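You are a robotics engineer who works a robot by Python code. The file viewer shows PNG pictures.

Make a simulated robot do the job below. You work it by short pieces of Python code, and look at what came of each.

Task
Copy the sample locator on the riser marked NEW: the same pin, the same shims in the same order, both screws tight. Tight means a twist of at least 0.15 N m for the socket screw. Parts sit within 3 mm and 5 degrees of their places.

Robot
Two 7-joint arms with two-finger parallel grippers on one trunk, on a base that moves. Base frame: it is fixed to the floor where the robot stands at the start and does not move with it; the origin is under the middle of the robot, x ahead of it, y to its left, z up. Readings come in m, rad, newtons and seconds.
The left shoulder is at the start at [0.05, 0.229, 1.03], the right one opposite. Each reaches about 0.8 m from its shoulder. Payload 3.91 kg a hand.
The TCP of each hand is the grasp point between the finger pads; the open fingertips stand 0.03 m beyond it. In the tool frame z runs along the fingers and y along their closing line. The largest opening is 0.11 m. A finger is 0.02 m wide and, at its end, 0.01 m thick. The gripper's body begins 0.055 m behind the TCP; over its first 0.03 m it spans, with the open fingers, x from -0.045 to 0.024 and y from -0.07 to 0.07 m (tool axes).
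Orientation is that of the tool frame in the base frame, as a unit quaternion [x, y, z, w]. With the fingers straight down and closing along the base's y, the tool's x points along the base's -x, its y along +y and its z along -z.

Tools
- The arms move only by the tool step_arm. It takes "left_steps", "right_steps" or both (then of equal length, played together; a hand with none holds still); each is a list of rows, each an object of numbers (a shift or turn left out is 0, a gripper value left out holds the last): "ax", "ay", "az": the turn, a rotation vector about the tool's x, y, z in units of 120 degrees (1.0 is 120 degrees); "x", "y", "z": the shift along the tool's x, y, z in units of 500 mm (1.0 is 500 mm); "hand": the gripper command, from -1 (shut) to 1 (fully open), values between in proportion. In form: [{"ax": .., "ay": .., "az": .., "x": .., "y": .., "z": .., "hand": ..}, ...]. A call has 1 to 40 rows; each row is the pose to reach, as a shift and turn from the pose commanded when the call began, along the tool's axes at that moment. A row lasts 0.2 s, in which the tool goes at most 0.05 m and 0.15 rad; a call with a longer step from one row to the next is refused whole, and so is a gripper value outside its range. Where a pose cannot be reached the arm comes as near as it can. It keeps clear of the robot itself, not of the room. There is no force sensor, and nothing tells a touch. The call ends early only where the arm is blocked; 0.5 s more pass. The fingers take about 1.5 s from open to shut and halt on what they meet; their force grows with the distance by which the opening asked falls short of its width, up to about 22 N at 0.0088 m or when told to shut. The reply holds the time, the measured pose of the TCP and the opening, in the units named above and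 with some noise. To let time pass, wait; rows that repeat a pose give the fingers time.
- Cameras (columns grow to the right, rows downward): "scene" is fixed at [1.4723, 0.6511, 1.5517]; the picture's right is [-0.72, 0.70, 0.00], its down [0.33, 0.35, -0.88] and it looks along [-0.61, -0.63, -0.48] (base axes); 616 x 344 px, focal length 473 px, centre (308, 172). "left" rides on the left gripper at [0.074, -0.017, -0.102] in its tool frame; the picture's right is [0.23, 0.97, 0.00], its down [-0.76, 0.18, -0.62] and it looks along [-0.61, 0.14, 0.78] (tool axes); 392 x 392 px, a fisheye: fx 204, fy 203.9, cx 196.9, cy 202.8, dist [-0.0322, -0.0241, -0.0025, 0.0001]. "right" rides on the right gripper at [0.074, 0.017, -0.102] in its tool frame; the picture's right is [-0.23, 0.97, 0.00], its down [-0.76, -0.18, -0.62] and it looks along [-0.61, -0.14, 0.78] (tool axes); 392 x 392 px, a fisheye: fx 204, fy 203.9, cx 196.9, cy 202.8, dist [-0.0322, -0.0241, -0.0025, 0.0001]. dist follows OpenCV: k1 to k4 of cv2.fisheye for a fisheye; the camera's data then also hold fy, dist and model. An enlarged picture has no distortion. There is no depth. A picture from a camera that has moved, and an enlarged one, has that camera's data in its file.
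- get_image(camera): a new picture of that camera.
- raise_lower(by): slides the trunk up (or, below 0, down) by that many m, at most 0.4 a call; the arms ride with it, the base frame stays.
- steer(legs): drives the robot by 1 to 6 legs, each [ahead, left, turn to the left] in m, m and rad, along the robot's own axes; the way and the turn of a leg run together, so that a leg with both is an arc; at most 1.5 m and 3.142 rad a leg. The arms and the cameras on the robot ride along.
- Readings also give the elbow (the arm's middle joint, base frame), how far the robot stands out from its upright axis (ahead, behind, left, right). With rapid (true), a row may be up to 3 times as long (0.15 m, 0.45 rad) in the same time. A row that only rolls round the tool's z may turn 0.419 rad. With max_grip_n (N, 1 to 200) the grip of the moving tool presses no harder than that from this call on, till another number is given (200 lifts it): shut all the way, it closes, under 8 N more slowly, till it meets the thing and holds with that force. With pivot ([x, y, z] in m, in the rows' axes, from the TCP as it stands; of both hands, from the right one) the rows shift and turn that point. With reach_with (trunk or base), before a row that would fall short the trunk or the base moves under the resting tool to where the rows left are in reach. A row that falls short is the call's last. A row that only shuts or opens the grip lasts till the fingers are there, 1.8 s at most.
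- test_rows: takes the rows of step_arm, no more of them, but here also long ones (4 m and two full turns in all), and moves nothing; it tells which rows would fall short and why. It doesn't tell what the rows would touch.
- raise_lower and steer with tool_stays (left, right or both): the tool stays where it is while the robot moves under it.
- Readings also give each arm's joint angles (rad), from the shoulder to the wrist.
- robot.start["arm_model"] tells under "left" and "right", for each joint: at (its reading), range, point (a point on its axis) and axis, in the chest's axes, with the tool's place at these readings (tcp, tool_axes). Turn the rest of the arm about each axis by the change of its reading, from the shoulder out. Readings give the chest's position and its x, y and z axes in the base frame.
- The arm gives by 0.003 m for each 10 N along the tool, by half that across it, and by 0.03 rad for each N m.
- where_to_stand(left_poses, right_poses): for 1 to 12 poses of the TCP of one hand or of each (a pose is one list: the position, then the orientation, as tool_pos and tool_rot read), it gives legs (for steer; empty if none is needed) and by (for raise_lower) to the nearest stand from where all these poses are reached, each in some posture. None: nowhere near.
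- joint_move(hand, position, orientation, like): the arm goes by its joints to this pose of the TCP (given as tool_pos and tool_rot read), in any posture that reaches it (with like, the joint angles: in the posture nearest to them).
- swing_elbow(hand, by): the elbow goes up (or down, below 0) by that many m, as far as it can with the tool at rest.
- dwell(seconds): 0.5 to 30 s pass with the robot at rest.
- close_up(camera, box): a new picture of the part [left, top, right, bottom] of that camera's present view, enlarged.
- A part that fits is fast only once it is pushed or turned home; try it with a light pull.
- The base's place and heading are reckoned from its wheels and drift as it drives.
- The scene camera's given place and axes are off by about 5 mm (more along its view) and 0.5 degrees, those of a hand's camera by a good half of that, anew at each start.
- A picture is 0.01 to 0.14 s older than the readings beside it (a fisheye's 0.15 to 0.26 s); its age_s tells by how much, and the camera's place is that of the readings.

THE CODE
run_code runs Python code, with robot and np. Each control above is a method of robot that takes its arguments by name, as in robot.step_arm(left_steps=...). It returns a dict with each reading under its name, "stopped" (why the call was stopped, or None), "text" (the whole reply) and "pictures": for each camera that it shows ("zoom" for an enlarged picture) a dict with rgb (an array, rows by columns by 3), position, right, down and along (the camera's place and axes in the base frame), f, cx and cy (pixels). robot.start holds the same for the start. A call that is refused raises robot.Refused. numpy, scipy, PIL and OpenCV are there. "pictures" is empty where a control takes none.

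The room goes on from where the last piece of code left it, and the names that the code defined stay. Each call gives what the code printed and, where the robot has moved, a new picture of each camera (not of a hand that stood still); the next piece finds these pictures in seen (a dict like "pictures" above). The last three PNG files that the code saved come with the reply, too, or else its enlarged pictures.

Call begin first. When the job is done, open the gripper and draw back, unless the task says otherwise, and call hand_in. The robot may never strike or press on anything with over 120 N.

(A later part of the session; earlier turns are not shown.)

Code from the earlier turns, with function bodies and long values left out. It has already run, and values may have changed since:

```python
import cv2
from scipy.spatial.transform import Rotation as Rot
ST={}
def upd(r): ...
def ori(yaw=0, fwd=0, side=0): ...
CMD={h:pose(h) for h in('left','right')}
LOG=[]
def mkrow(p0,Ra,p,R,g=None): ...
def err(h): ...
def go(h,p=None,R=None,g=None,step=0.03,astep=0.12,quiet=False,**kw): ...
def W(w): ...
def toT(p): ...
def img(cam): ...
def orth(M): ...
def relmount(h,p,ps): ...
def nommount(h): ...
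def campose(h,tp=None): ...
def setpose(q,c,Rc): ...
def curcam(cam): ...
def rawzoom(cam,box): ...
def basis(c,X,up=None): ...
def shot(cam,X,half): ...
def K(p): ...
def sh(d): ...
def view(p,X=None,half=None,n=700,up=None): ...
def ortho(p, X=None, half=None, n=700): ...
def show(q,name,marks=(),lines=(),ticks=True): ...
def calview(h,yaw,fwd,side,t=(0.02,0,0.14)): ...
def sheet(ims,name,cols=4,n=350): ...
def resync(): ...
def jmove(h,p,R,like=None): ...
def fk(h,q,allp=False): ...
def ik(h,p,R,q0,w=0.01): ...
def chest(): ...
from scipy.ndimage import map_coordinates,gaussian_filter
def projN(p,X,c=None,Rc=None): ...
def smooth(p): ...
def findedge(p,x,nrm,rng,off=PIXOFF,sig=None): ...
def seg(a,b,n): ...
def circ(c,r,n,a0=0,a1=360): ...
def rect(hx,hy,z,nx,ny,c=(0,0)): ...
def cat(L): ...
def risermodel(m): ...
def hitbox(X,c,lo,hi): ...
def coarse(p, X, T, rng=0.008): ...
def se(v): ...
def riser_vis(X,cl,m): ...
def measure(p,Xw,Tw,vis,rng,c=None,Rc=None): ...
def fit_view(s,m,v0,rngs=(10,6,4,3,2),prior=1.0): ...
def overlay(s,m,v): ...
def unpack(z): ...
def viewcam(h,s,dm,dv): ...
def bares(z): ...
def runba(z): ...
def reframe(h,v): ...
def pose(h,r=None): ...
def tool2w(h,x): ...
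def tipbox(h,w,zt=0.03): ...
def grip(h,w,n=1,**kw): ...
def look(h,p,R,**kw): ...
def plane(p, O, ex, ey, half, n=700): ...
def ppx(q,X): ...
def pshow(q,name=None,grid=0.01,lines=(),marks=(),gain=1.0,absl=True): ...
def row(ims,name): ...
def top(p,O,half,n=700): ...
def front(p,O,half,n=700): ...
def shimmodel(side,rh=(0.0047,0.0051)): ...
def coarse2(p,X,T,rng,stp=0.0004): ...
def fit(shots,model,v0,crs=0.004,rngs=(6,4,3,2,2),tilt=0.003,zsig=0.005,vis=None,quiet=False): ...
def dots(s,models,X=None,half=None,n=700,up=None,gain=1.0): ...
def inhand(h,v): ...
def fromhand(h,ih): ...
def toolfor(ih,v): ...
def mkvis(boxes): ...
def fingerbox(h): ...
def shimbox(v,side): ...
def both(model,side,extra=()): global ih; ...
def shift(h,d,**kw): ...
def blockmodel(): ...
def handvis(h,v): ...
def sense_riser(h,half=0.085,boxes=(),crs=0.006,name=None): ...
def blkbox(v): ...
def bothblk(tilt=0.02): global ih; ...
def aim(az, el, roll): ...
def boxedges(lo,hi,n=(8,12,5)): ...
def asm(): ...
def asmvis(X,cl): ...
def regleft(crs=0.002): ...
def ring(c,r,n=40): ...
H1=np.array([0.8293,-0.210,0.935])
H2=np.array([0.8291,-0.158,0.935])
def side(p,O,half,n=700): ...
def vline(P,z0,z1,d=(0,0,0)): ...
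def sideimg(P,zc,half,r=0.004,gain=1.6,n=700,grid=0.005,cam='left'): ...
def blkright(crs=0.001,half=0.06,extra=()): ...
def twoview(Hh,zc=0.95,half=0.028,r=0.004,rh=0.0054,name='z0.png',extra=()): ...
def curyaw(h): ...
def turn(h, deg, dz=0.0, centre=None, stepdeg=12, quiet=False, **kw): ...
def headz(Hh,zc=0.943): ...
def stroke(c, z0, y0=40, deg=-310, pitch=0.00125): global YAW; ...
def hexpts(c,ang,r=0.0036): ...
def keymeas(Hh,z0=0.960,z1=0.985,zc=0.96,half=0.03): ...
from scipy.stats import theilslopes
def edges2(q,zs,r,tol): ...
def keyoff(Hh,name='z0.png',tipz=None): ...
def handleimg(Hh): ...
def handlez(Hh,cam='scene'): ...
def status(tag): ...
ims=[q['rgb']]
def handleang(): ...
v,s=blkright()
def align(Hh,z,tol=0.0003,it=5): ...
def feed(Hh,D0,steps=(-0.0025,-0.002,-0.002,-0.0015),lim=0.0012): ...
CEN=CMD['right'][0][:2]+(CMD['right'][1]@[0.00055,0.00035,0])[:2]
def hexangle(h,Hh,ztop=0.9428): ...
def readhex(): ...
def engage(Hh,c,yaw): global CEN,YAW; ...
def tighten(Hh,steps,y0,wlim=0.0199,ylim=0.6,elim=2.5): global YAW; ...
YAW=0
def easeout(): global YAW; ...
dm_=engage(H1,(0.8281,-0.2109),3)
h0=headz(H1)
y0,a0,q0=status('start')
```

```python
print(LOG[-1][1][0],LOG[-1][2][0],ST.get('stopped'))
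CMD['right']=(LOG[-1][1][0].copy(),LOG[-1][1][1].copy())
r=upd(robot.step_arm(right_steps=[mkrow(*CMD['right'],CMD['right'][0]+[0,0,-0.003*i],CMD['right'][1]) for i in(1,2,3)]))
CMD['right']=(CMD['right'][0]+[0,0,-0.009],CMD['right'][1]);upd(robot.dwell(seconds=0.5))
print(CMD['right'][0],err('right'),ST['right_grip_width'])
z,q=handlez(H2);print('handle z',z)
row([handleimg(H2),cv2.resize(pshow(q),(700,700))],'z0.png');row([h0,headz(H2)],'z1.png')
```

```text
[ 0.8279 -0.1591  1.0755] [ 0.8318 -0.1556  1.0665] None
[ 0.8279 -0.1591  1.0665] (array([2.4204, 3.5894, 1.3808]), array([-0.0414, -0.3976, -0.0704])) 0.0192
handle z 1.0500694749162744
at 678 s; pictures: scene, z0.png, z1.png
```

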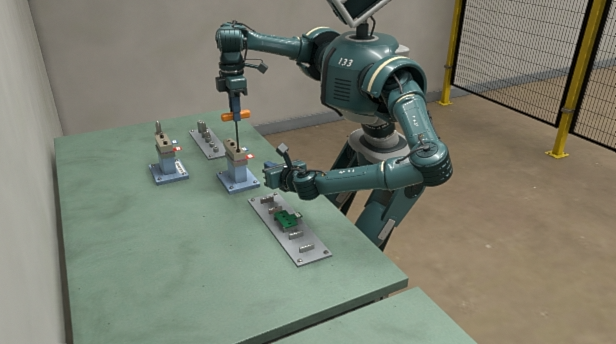

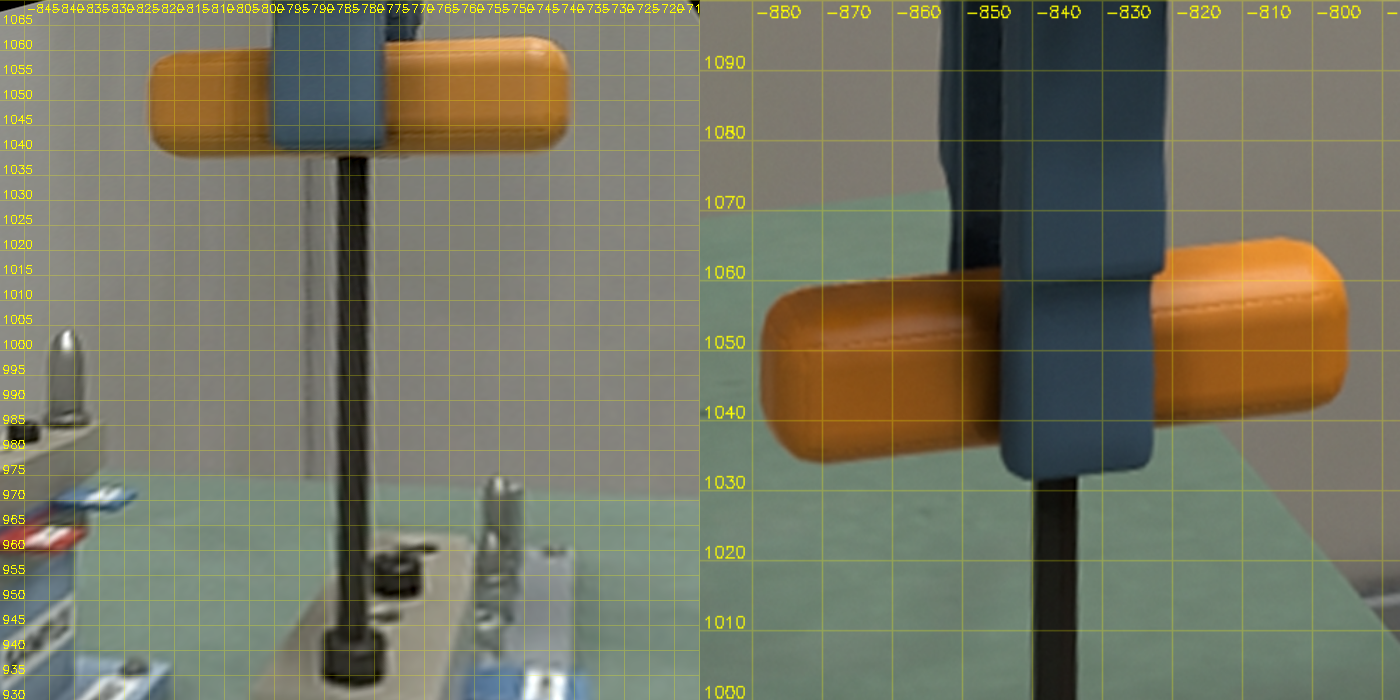

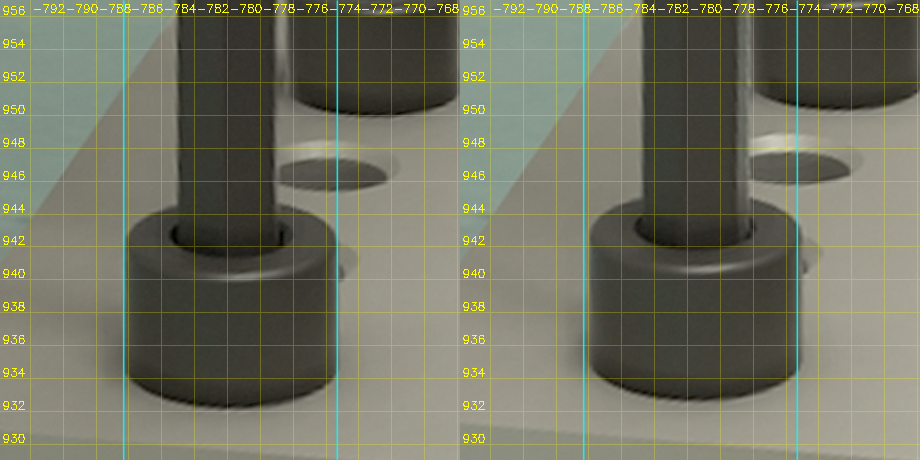

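```python
grip('right',0.026)
shift('right',[-0.0003,-0.0003,-0.0105],step=0.003)
a=handleimg(H2)
grip('right',0.0,max_grip_n=200);upd(robot.dwell(seconds=0.5))
CEN=CMD['right'][0][:2].copy()
y0,a0,q=status('regrip')
for i in range(4):
    turn('right',2,centre=CEN,stepdeg=2,quiet=True);YAW+=2;upd(robot.dwell(seconds=0.5));status('back')
z0_,q=handlez(H2)
shift('right',[0,0,0.003],step=0.001)
z1_,q=handlez(H2);print('handle rose mm',(z1_-z0_)*1000,'offset',z1_-CMD['right'][0][2])
row([a,handleimg(H2)],'z0.png')
```

```text
right width 0.0266
right at [ 0.8276 -0.1594  1.056 ] err mm [ 2.9  4.1 -0.3] deg [ 0.26 -0.02 -0.07] w 0.0266 j [1.794, 0.197, -1.475, 1.466, -1.363, 1.728, -1.796]
right width 0.0218
regrip yaw -3 w 0.0218 handle y -2.33 ang -5.56 err [ 3.2  3.9 -0.2] [0.23 0.21 0.4 ] j7 -1.806
back yaw -1 w 0.0209 handle y -1.64 ang -3.78 err [ 2.7  4.5 -0.2] [ 0.03 -0.04  0.38] j7 -1.834
back yaw 1 w 0.0201 handle y -0.82 ang -1.90 err [ 2.8  4.3 -0.2] [-0.18 -0.19  0.34] j7 -1.869
back yaw 3 w 0.0198 handle y -0.12 ang -0.18 err [ 2.9  4.4 -0.2] [-0.19 -0.08  0.19] j7 -1.901
back yaw 5 w 0.0195 handle y 0.01 ang 0.29 err [ 2.9  4.4 -0.2] [ 0.03 -0.04 -0.19] j7 -1.93
right at [ 0.8276 -0.1594  1.059 ] err mm [ 4.   5.5 -1. ] deg [ 0.01  0.07 -0.31] w 0.0195 j [1.792, 0.19, -1.466, 1.459, -1.368, 1.742, -1.932]
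handle rose mm 2.062542821485547 offset -0.0056989204848783
at 687 s; pictures: scene, right, z0.png
```

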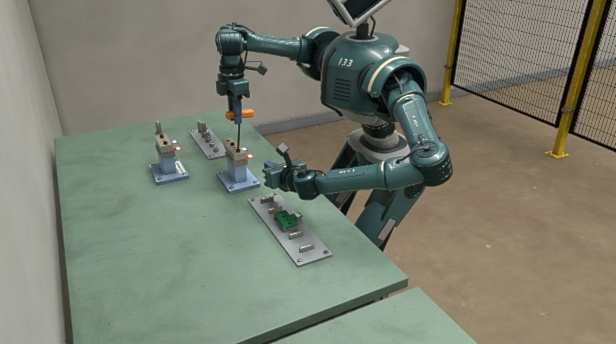

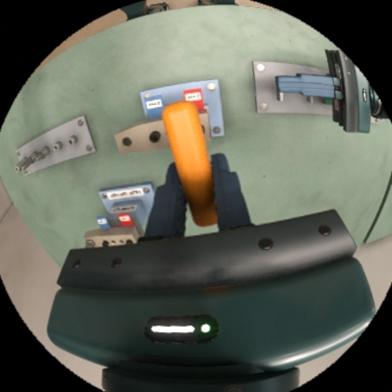

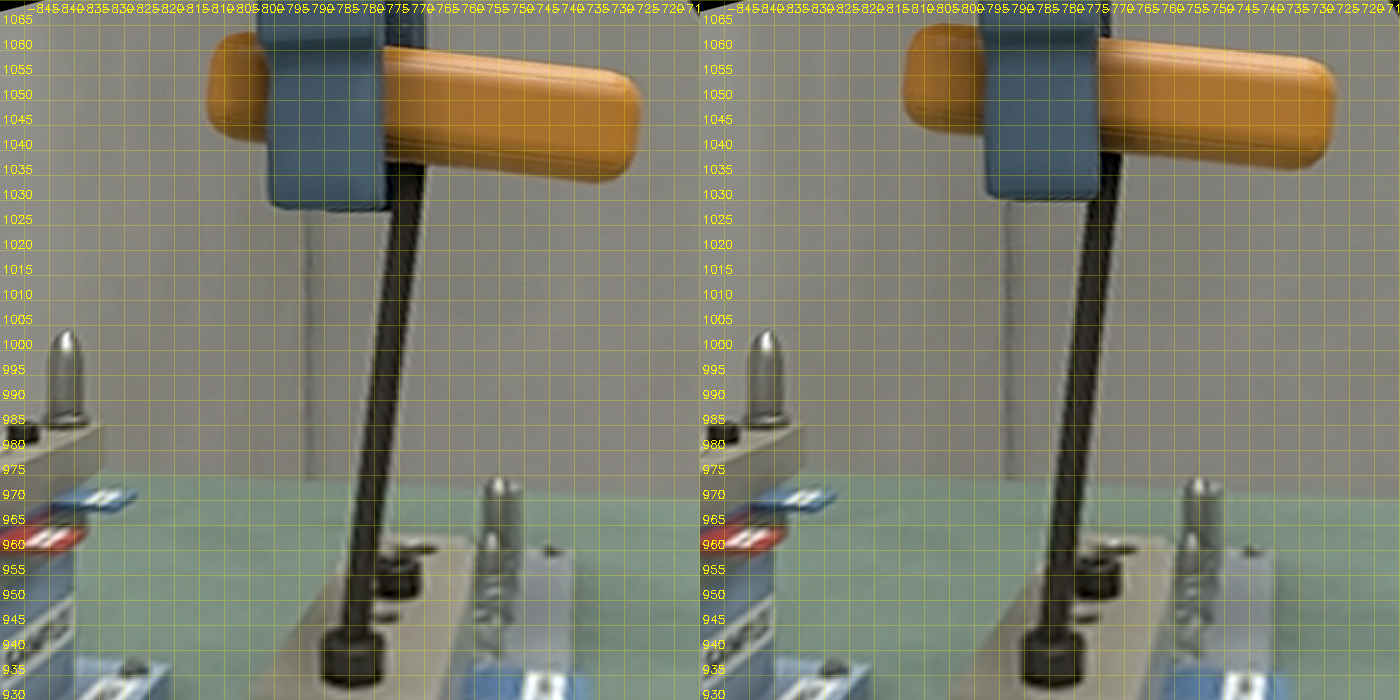

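```python
for i in range(3):
    z0_,q=handlez(H2);shift('right',[-0.0003,0,0.0025],step=0.001);z1_,q=handlez(H2);print('rose',(z1_-z0_)*1000)
    assert z1_-z0_>0.001
shift('right',[0,0,0.012],step=0.003)
def shaft(P,zlo,zhi,half=0.06):
    # the shaft's 3D line from the left and scene cameras
    O=np.array([P[0],P[1],(zlo+zhi)/2]);planes=[];ims=[]
    for cam in('left','scene'):
        s=shot(cam,O,half);q=side(s,O,half,800);sc=2*half/800;g=gaussian_filter(q['rgb'].astype(float).mean(2),1.2)
        zs=np.linspace(zlo,zhi,30);cs=[];k=int(0.003/sc)
        for z in zs:
            y=int(round(400-(z-O[2])/sc));pr=g[y-1:y+2].mean(0);d=np.gradient(pr)
            rg_=np.arange(400-int(0.022/sc),400+int(0.022/sc));m=int(0.0007/sc)
            from scipy.ndimage import maximum_filter1d
            dl=maximum_filter1d(-d,2*m+1);dr=maximum_filter1d(d,2*m+1)
            c=rg_[np.argmax(np.minimum(dl[rg_-k],dr[rg_+k])-0.05*pr[rg_])]
            i=c-k-2*m+np.argmin(d[c-k-2*m:c-k+2*m]);j=c+k-2*m+np.argmax(d[c+k-2*m:c+k+2*m]);cs.append(((i+j)/2-400)*sc)
        sl,ic,_,_=theilslopes(cs,zs-O[2]);res=np.array(cs)-(ic+sl*(zs-O[2]));ok=abs(res)<0.0004
        sl,ic=np.polyfit((zs-O[2])[ok],np.array(cs)[ok],1)
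        A=O+q['ex']*(ic+sl*(zlo-O[2]))+[0,0,zlo-O[2]];B=O+q['ex']*(ic+sl*(zhi-O[2]))+[0,0,zhi-O[2]]
        n=np.cross(A-s['position'],B-s['position']);n/=np.linalg.norm(n);planes.append((n,n@A));ims.append(pshow(q,lines=[[A,B]],gain=1.3,grid=0.01));print(cam,ok.sum())
    def at(z): return np.r_[np.linalg.solve([planes[0][0][:2],planes[1][0][:2]],[planes[0][1]-planes[0][0][2]*z,planes[1][1]-planes[1][0][2]*z]),z]
    a,b=at(zlo),at(zhi);ax=(b-a)/np.linalg.norm(b-a);row(ims,'z0.png')
    print('low',(a*1000).round(2),'high',(b*1000).round(2),'lean u,v deg',np.degrees(ax[:2]).round(2));return a,ax
a,ax=shaft(H2,0.975,1.035)
```

```text
right at [ 0.8273 -0.1594  1.0615] err mm [3.3 4.3 0.2] deg [ 0.03 -0.04 -0.31] w 0.0195 j [1.796, 0.19, -1.463, 1.456, -1.365, 1.745, -1.932]
rose 2.767938321437402
right at [ 0.827  -0.1594  1.064 ] err mm [ 3.1  4.2 -1.3] deg [ 0.03 -0.04 -0.31] w 0.0195 j [1.799, 0.188, -1.459, 1.454, -1.363, 1.749, -1.932]
rose 2.3057165521462863
right at [ 0.8267 -0.1594  1.0665] err mm [3.5 3.9 1.2] deg [ 0.03 -0.04 -0.31] w 0.0195 j [1.805, 0.188, -1.456, 1.452, -1.358, 1.756, -1.932]
rose 3.48806342667185
right at [ 0.8267 -0.1594  1.0785] err mm [1.6 4.5 0.3] deg [-0.08 -0.06 -0.19] w 0.0195 j [1.824, 0.182, -1.443, 1.436, -1.344, 1.775, -1.936]
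left 30
scene 30
low [ 825.78 -157.66  975.  ] high [ 818.72 -157.9  1035.  ] lean u,v deg [-6.7  -0.23]
at 693 s; pictures: scene, right, z0.png
```

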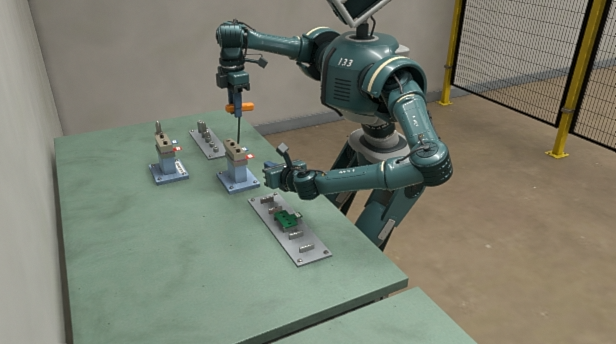

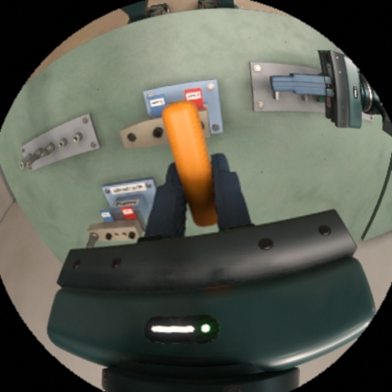

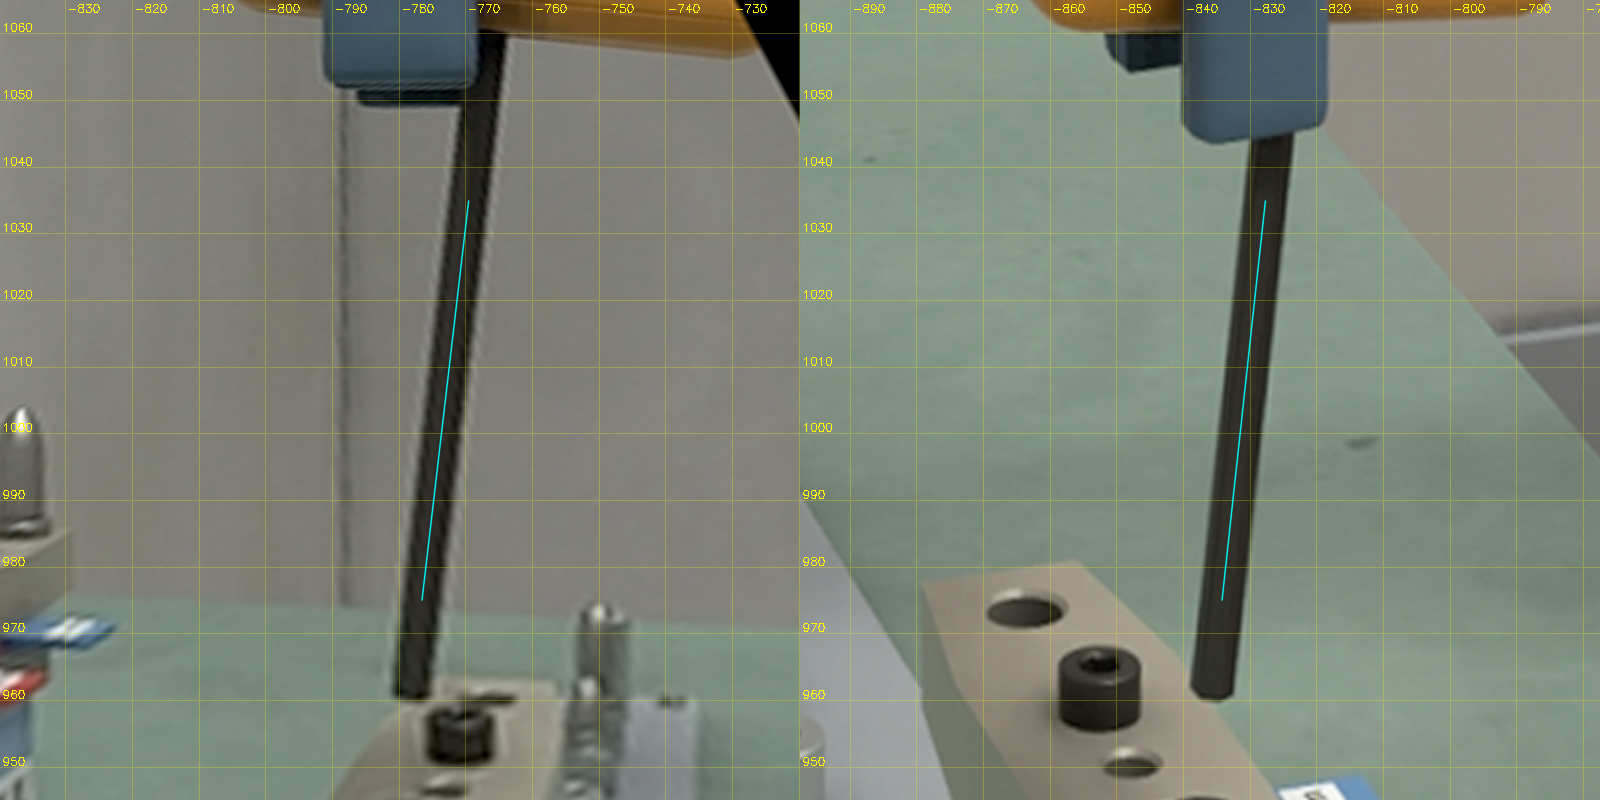

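```python
p0,Ra=CMD['right'];tipw=p0+Ra@[0.0005,0.0004,0.1175]
Q=Rot.align_vectors([[0,0,1.]],[ax])[0].as_matrix()
go('right',tipw+Q@(p0-tipw)+[0,0,0.004],Q@Ra,step=0.004,astep=0.03);upd(robot.dwell(seconds=0.5))
a,ax2=shaft(H2,0.978,1.035)
TIP=np.array([0.0005,0.0004,0.1175])
def tipnow(): return CMD['right'][0]+CMD['right'][1]@TIP
print('tip cmd',tipnow())
go('right',CMD['right'][0]+[0,0,0.03],step=0.015)
go('right',CMD['right'][0]+[0,-0.2,0],step=0.025)
turn('right',-180-YAW,centre=tipnow()[:2],stepdeg=12);YAW=-180
go('right',CMD['right'][0]+np.array([0.8277,-0.5905,0.99])-tipnow(),step=0.025)
go('right',CMD['right'][0]+np.array([0.8277,-0.5905,0.885])-tipnow(),step=0.012);upd(robot.dwell(seconds=0.5))
KH=np.array([0.829,-0.591,0.872])
ims=[]
for cam in('left','scene'):
    s=shot(cam,KH+[0,0,0.01],0.04);ims.append(pshow(side(s,KH+[0,0,0.01],0.035,600),gain=1.3,grid=0.005))
s=shot('right',KH,0.04);ims.append(pshow(top(s,KH,0.035,600),gain=1.3,grid=0.005))
row(ims,'z1.png')
```

```text
right at [ 0.8405 -0.1589  1.0816] err mm [1.3 3.  0.9] deg [ 0.27 -0.1  -0.  ] w 0.0195 j [1.84, 0.134, -1.491, 1.265, -1.237, 1.805, -2.047]
left 30
scene 30
low [ 827.63 -157.54  978.  ] high [ 827.64 -157.86 1035.  ] lean u,v deg [ 0.01 -0.33]
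tip cmd [ 0.8262 -0.159   0.965 ]
right at [ 0.8405 -0.1589  1.1116] err mm [1.8 4.  1.7] deg [ 0.16 -0.12  0.  ] w 0.0195 j [1.948, 0.115, -1.55, 1.201, -1.133, 1.812, -2.089]
right at [ 0.8405 -0.3589  1.1116] err mm [1.8 3.1 0.4] deg [0.01 0.09 0.01] w 0.0195 j [2.046, 0.654, -1.703, 1.52, -1.114, 1.827, -2.34]
Traceback (most recent call last):
  File "code94", line 11, in <module>
    turn('right',-180-YAW,centre=tipnow()[:2],stepdeg=12);YAW=-180
    ~~~~^^^^^^^^^^^^^^^^^^^^^^^^^^^^^^^^^^^^^^^^^^^^^^^^^
  File "code61", line 10, in turn
    return follow(h,path,quiet=quiet,**kw)
  File "code9", line 27, in follow
    r=upd(robot.step_arm(**{h+'_steps':rows},**kw))
          ~~~~~~~~~~~~~~^^^^^^^^^^^^^^^^^^^^^^^^^^
Refused: row 1 steps farther than a row can; nothing moved
at 698 s; pictures: scene, right, z0.png
```

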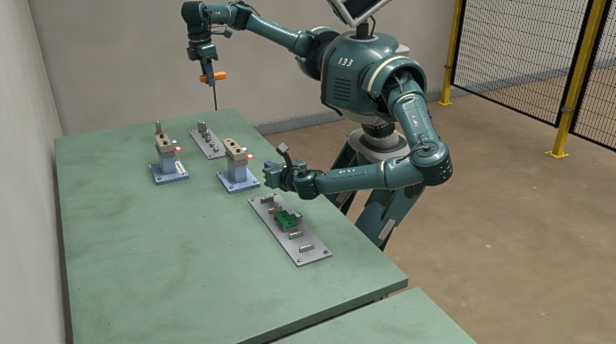

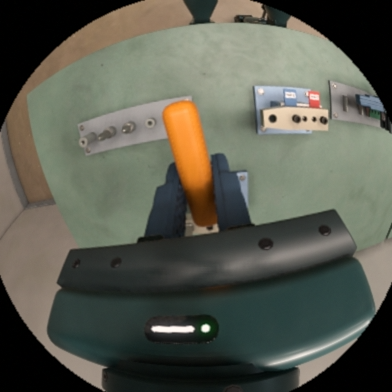

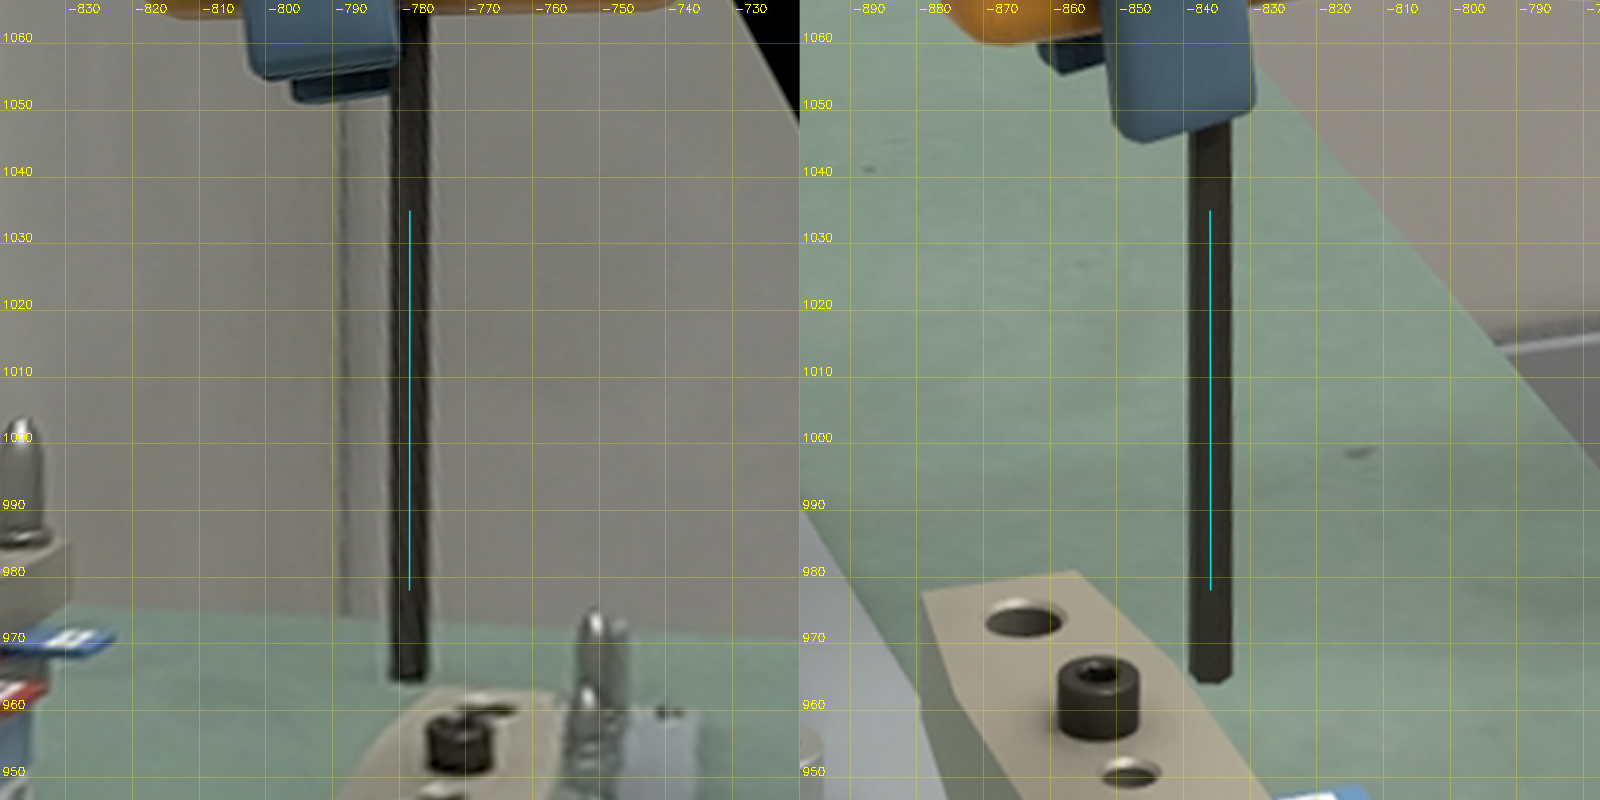

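```python
turn('right',-180-YAW,centre=tipnow()[:2],stepdeg=8);YAW=-180
go('right',CMD['right'][0]+np.array([0.8277,-0.5905,0.99])-tipnow(),step=0.025)
go('right',CMD['right'][0]+np.array([0.8277,-0.5905,0.885])-tipnow(),step=0.012);upd(robot.dwell(seconds=0.5))
KH=np.array([0.829,-0.591,0.872])
def holderviews(name='z1.png'):
    ims=[];qs=[]
    for cam in('left','scene'):
        s=shot(cam,KH+[0,0,0.01],0.035);q=side(s,KH+[0,0,0.01],0.03,600);qs.append(q);ims.append(pshow(q,gain=1.3,grid=0.005))
    s=shot('right',KH,0.04);ims.append(pshow(top(s,KH,0.03,600),gain=1.3,grid=0.005))
    row(ims,name);return qs
qs=holderviews();print([q['ex'] for q in qs])
```

```text
right at [ 0.812  -0.3579  1.1116] err mm [ 1.9  4.6 -0.2] deg [ 0.07  0.13 -0.07] w 0.0195 j [2.436, 0.707, -2.108, 1.827, -1.042, 1.449, 0.932]
right at [ 0.8135 -0.5894  1.1066] err mm [2.8 2.3 0.1] deg [ 0.09  0.02 -0.07] w 0.0195 j [2.459, 1.204, -2.147, 1.646, -1.307, 1.71, 0.379]
right at [ 0.8135 -0.5894  1.0016] err mm [ 2.4  3.9 -0.1] deg [-0.02 -0.   -0.07] w 0.0195 j [2.285, 1.3, -2.199, 1.777, -1.436, 1.496, 0.419]
[array([-0.9976, -0.0688,  0.    ]), array([-0.9727,  0.2322,  0.    ])]
at 708 s; pictures: scene, right, z1.png
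```

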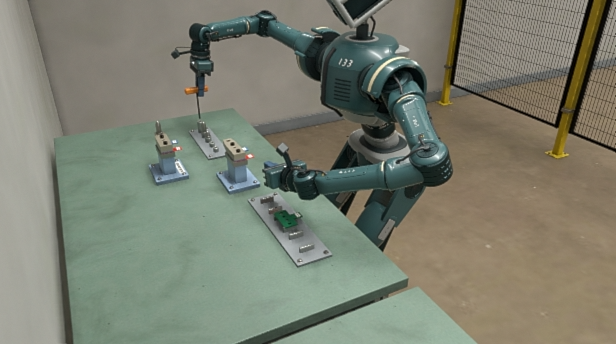

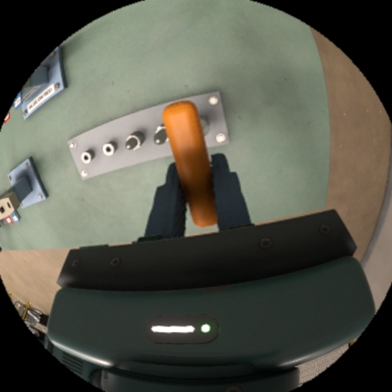

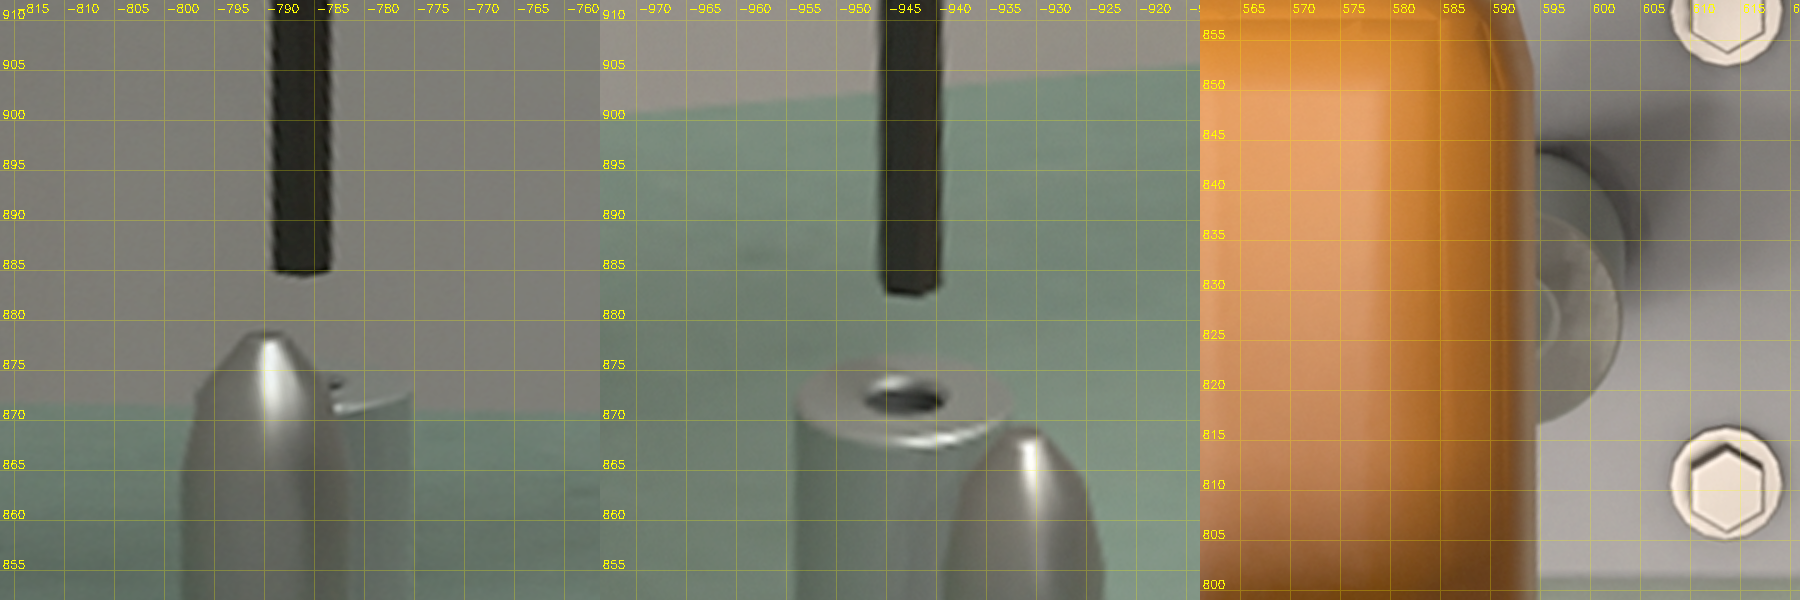

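```python
shift('right',[0,-0.0018,-0.008],step=0.003)
holderviews('z0.png')
shift('right',[0,0,-0.010],step=0.002)
holderviews('z1.png');print(err('right'))
```

```text
right at [ 0.8135 -0.5912  0.9936] err mm [ 3.2  3.4 -0.5] deg [-0.02 -0.   -0.07] w 0.0195 j [2.267, 1.307, -2.204, 1.777, -1.447, 1.478, 0.414]
right at [ 0.8135 -0.5912  0.9836] err mm [2.  2.8 0.8] deg [-0.02 -0.   -0.07] w 0.0195 j [2.248, 1.312, -2.21, 1.784, -1.461, 1.454, 0.417]
(array([2.0089, 2.7299, 0.7977]), array([-0.023 , -0.0009, -0.0747]))
at 712 s; pictures: scene, right, z0.png, z1.png
```

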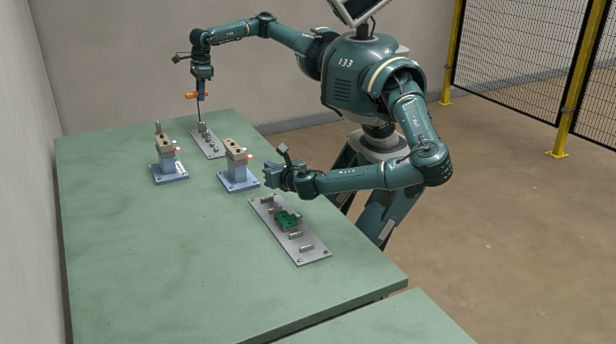

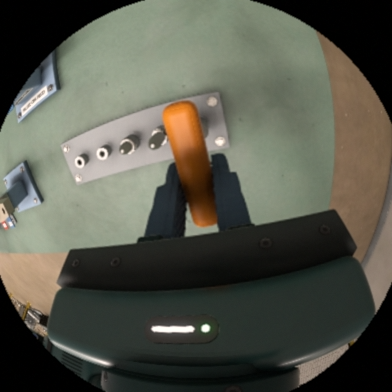

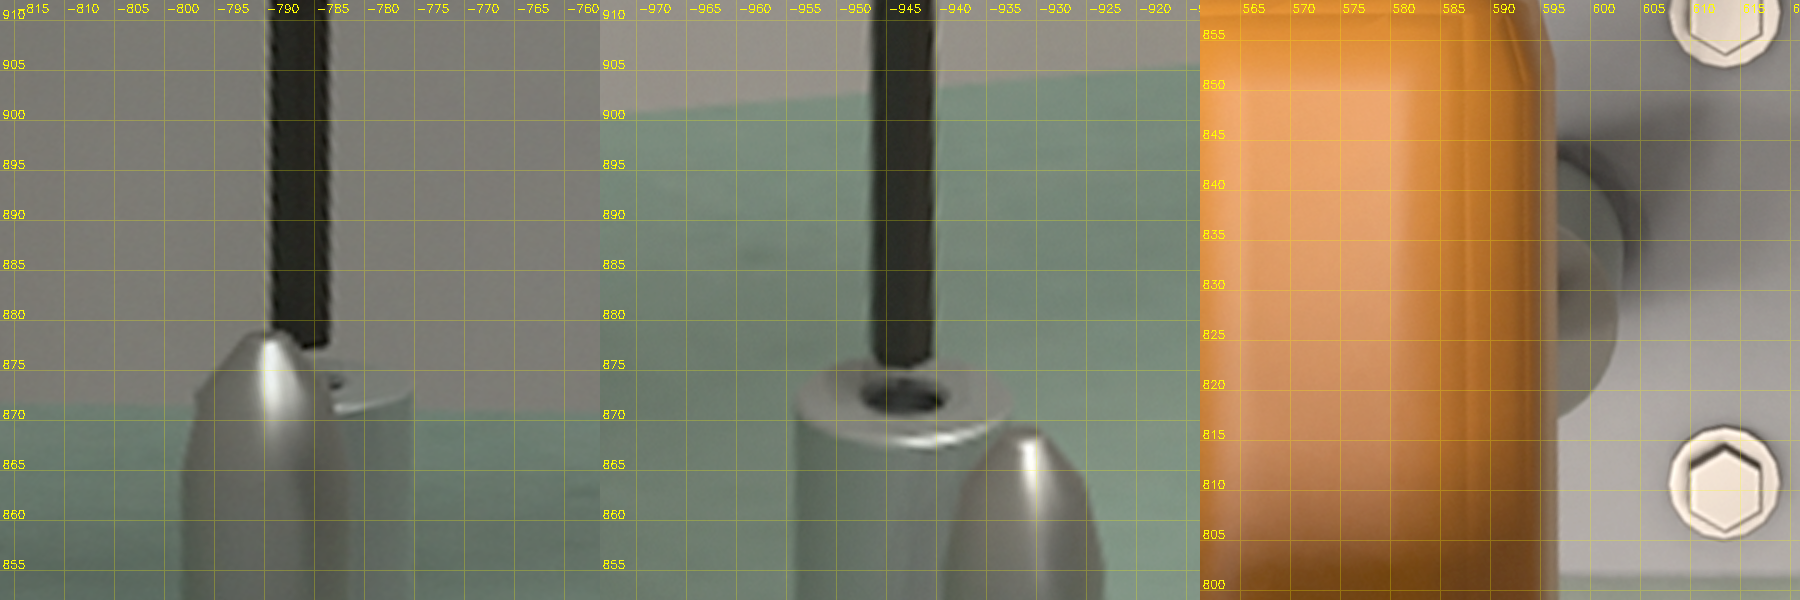

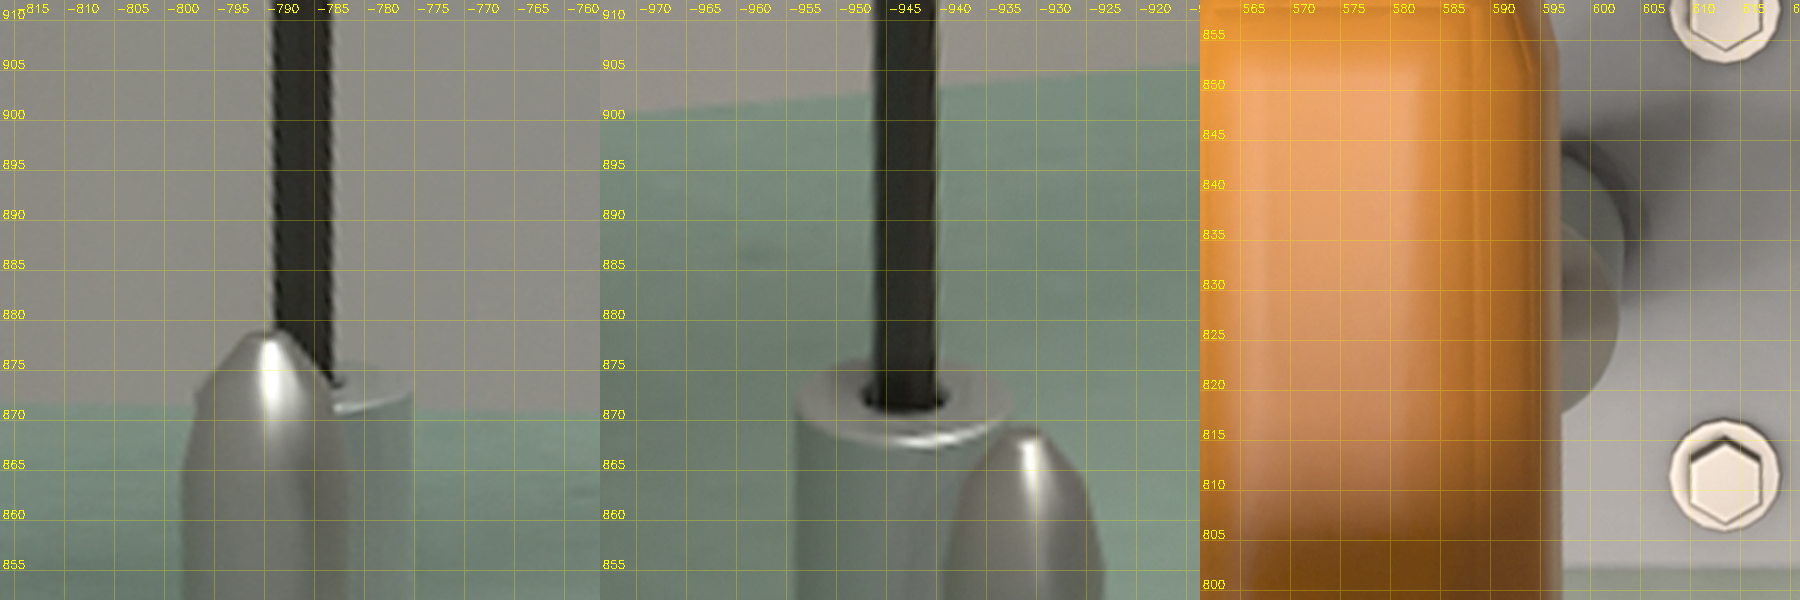

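```python
shift('right',[0,0,-0.02],step=0.003);print(err('right'))
shift('right',[0,0,-0.019],step=0.003);print(err('right'),tipnow())
grip('right',0.045)
shift('right',[0,0,0.045],step=0.008)
look('right',[0.8273,-0.5918,0.985],ori(-180),step=0.005,astep=0.04)
a,s=sideimg([0.829,-0.591],0.92,0.065,0.003,grid=0.005,gain=1.2)
ky2=shot('right',[0.829,-0.591,0.93],0.06)
row([a,pshow(top(ky2,[0.829,-0.591,0.936],0.055),grid=0.005)],'z0.png')
```

```text
right at [ 0.8135 -0.5912  0.9636] err mm [2.7 4.2 0.5] deg [-0.02 -0.   -0.07] w 0.0195 j [2.094, 1.335, -2.105, 1.794, -1.513, 1.421, 0.428]
(array([2.7343, 4.2055, 0.899 ]), array([-0.023 , -0.0009, -0.0747]))
right at [ 0.8135 -0.5912  0.9446] err mm [3.7 3.4 0.9] deg [-0.02 -0.   -0.07] w 0.0195 j [2.056, 1.335, -2.117, 1.796, -1.534, 1.374, 0.429]
(array([3.7339, 3.3623, 0.8993]), array([-0.023 , -0.0009, -0.0747])) [ 0.8277 -0.5923  0.828 ]
right width 0.0445
right at [ 0.8135 -0.5912  0.9896] err mm [1.7 4.7 0.9] deg [-0.02 -0.   -0.07] w 0.0445 j [2.119, 1.332, -2.049, 1.784, -1.489, 1.496, 0.422]
right at [ 0.8273 -0.5918  0.985 ] err mm [1.8 4.5 0.6] deg [ 0.13  0.09 -0.05] w 0.0445 j [2.068, 1.216, -2.056, 1.635, -1.403, 1.546, 0.372]
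at 720 s; pictures: scene, right, z0.png
```

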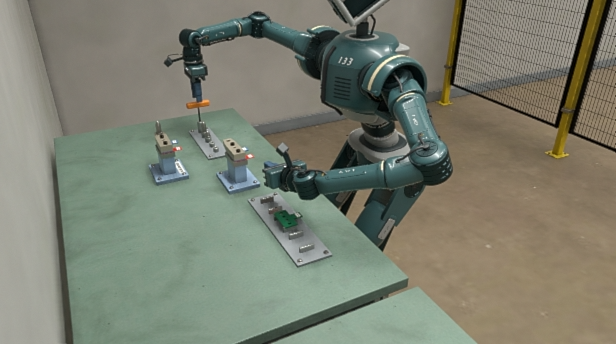

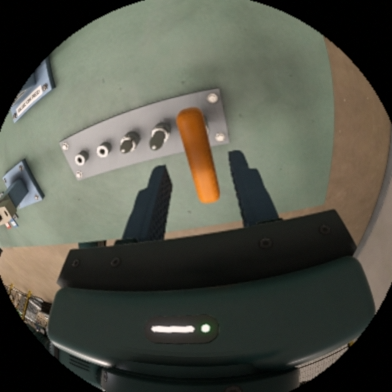

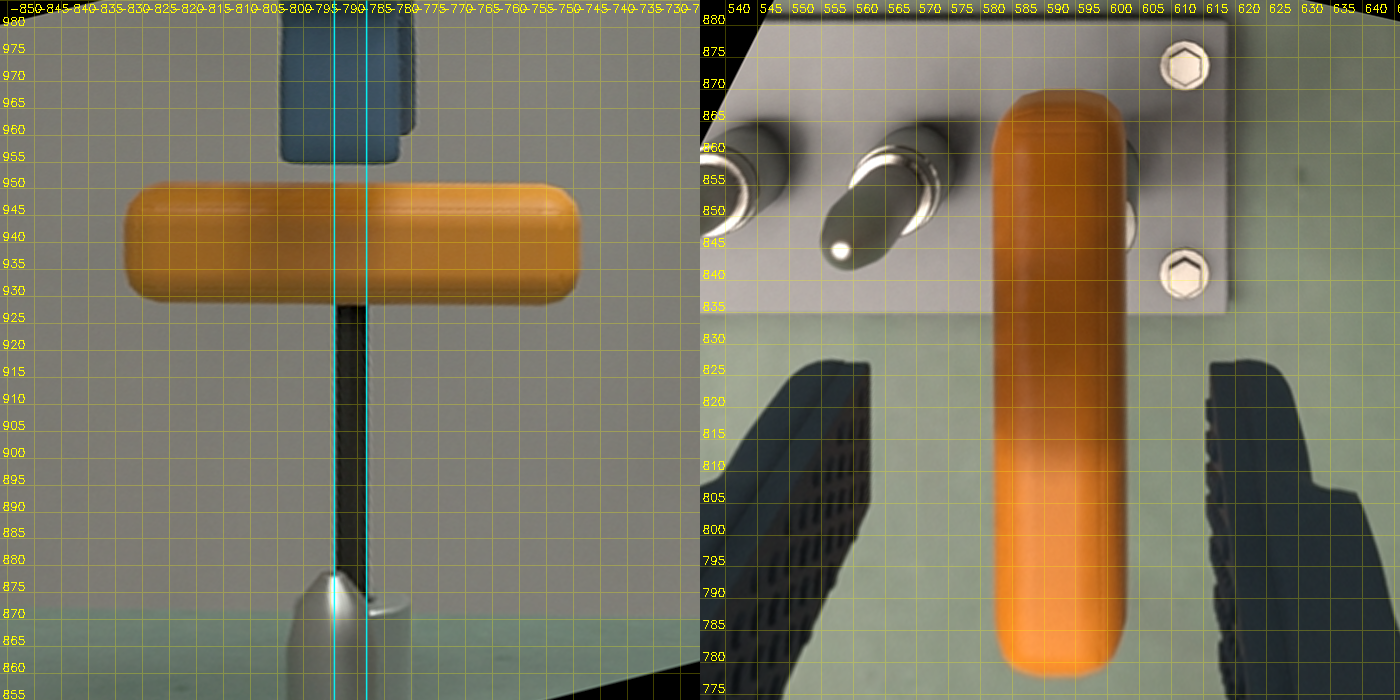

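```python
look('right',[0.8272,-0.5924,0.946],ori(-180),step=0.008)
grip('right',0.0,max_grip_n=200);upd(robot.dwell(seconds=0.5))
KEYHOME=(CMD['right'][0].copy(),CMD['right'][1].copy())
shift('right',[0,0,0.06],step=0.005)
go('right',[0.8272,-0.5924,1.10],step=0.02)
go('right',[0.829,-0.30,1.10],ori(-180),step=0.025);YAW=-180
turn('right',180,stepdeg=15);YAW=0
hx=readhex();print(hx)
row([headz(H2),headz(H1)],'z2.png')
```

```text
right at [ 0.8272 -0.5924  0.946 ] err mm [ 3.6  3.6 -0.3] deg [ 0.03 -0.04 -0.05] w 0.0445 j [1.986, 1.225, -2.075, 1.644, -1.442, 1.45, 0.375]
right width 0.0194
right at [ 0.8272 -0.5924  1.006 ] err mm [ 3.5  3.8 -0.3] deg [ 0.15 -0.03 -0.05] w 0.0194 j [2.075, 1.218, -2.0, 1.623, -1.4, 1.609, 0.368]
right at [ 0.8272 -0.5924  1.1   ] err mm [2.  3.7 0.5] deg [ 0.05 -0.16 -0.05] w 0.0194 j [2.262, 1.129, -1.976, 1.494, -1.306, 1.817, 0.335]
right at [ 0.829 -0.3    1.1  ] err mm [ 1.3  4.1 -0.4] deg [-0.08 -0.06 -0.05] w 0.0194 j [2.185, 0.555, -1.873, 1.648, -1.056, 1.58, 1.014]
right at [ 0.829 -0.3    1.1  ] err mm [2.  4.1 0. ] deg [0.24 0.1  0.08] w 0.0194 j [1.92, 0.581, -1.513, 1.644, -1.251, 1.792, -2.039]
centre [ 827.45 -159.24  942.82] hex 38.4
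centre [ 827.79 -211.56  942.83] hex 33.5
[np.float64(38.41887339440167), np.float64(33.49959487763364)]
at 738 s; pictures: scene, right, z0.png, z2.png
```

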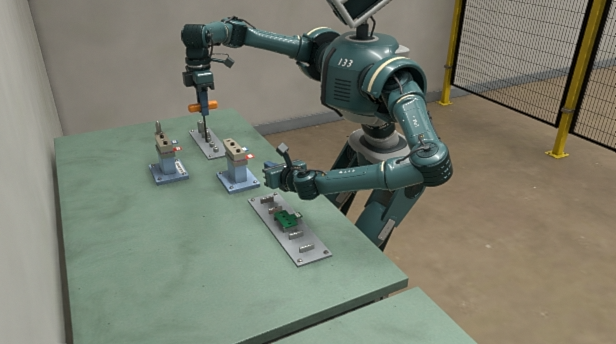

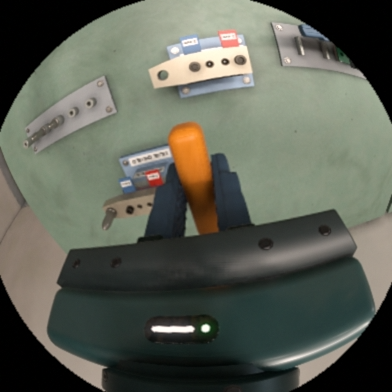

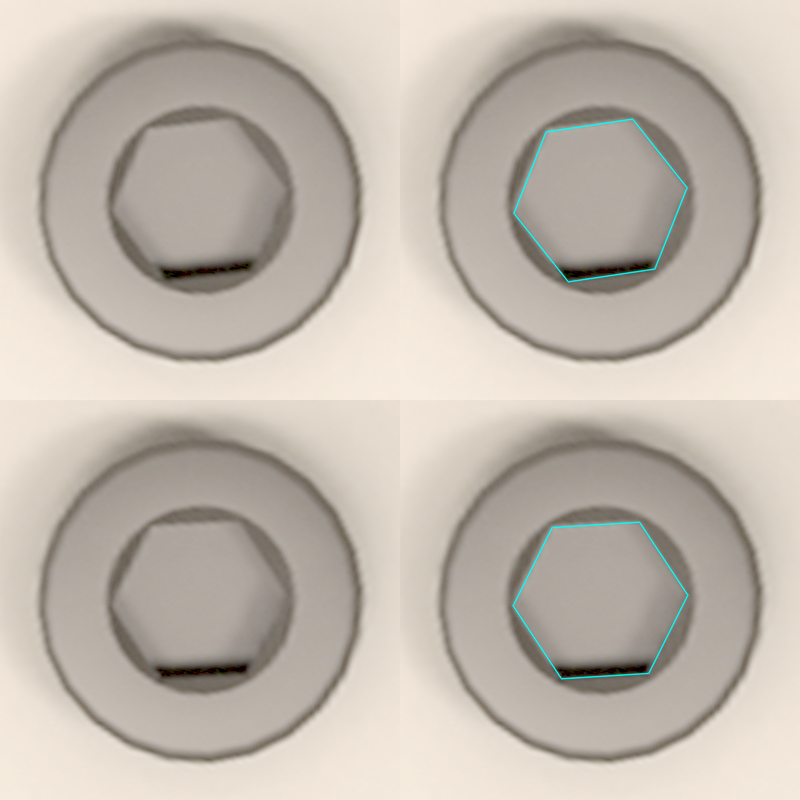

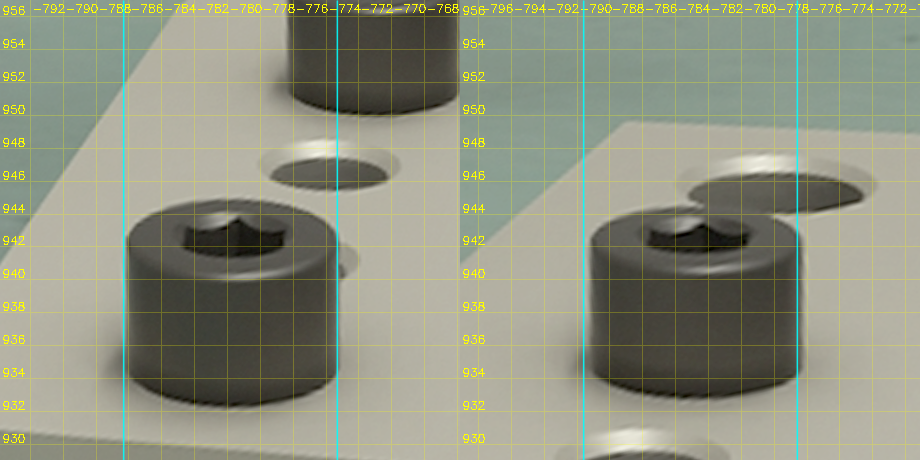

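```python
dm_=engage(H1,(0.8278,-0.2112),3);print('depth marker',dm_)
assert dm_<1.0578
h0=headz(H1);y0,a0,q0=status('start')
q=tighten(H1,[3]*30,y0,wlim=0.0204,ylim=1.5,elim=1.8)
upd(robot.dwell(seconds=0.5));status('held')
row([h0,headz(H1)],'z1.png')
```

```text
left key -1.17 (sd 0.02, w 6.02) head 0.35 (sd 0.01, w 12.87)
scene key -0.56 (sd 0.06, w 6.57) head 0.41 (sd 0.02, w 12.90)
key - head (u,v) mm [1.36 1.1 ]
left key -0.01 (sd 0.01, w 6.03) head 0.35 (sd 0.01, w 12.87)
scene key 0.05 (sd 0.06, w 6.59) head 0.42 (sd 0.03, w 12.90)
key - head (u,v) mm [ 0.37 -0.05]
cmd 1.0620 held up by -0.30 mm
cmd 1.0600 held up by -0.73 mm
cmd 1.0580 held up by -0.99 mm
cmd 1.0565 held up by -0.62 mm
cmd 1.0555 held up by -0.63 mm
left key 0.28 (sd 0.02, w 6.04) head 0.37 (sd 0.01, w 12.86)
scene key 0.42 (sd 0.06, w 6.57) head 0.43 (sd 0.02, w 12.90)
key - head (u,v) mm [0.06 0.17]
depth marker 1.0548684072074144
start yaw 3 w 0.0194 handle y -0.14 ang -0.29 err [ 2.2  3.1 -0.3] [ 0.18 -0.25 -0.15] j7 -1.941
 yaw 0 w 0.0194 handle y -0.18 ang -0.31 err [ 2.3  3.3 -0.3] [-0.05 -0.29  0.19] j7 -1.894
 yaw -3 w 0.0194 handle y -0.13 ang -0.26 err [2.6 5.5 0.2] [-0.2  -0.07 -0.07] j7 -1.843
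 yaw -6 w 0.0194 handle y -0.17 ang -0.31 err [2.5 5.1 0.2] [ 0.05 -0.27  0.14] j7 -1.794
 yaw -9 w 0.0199 handle y -0.20 ang -0.42 err [2.4 4.9 0.2] [ 0.15 -0.15  1.39] j7 -1.763
 yaw -12 w 0.0208 handle y -1.16 ang -2.94 err [2.4 5.1 0.2] [0.02 0.19 1.33] j7 -1.714
held yaw -12 w 0.0208 handle y -1.81 ang -4.24 err [2.4 5.1 0.2] [0.02 0.19 1.33] j7 -1.714
at 754 s; pictures: scene, right, z0.png, z1.png
```

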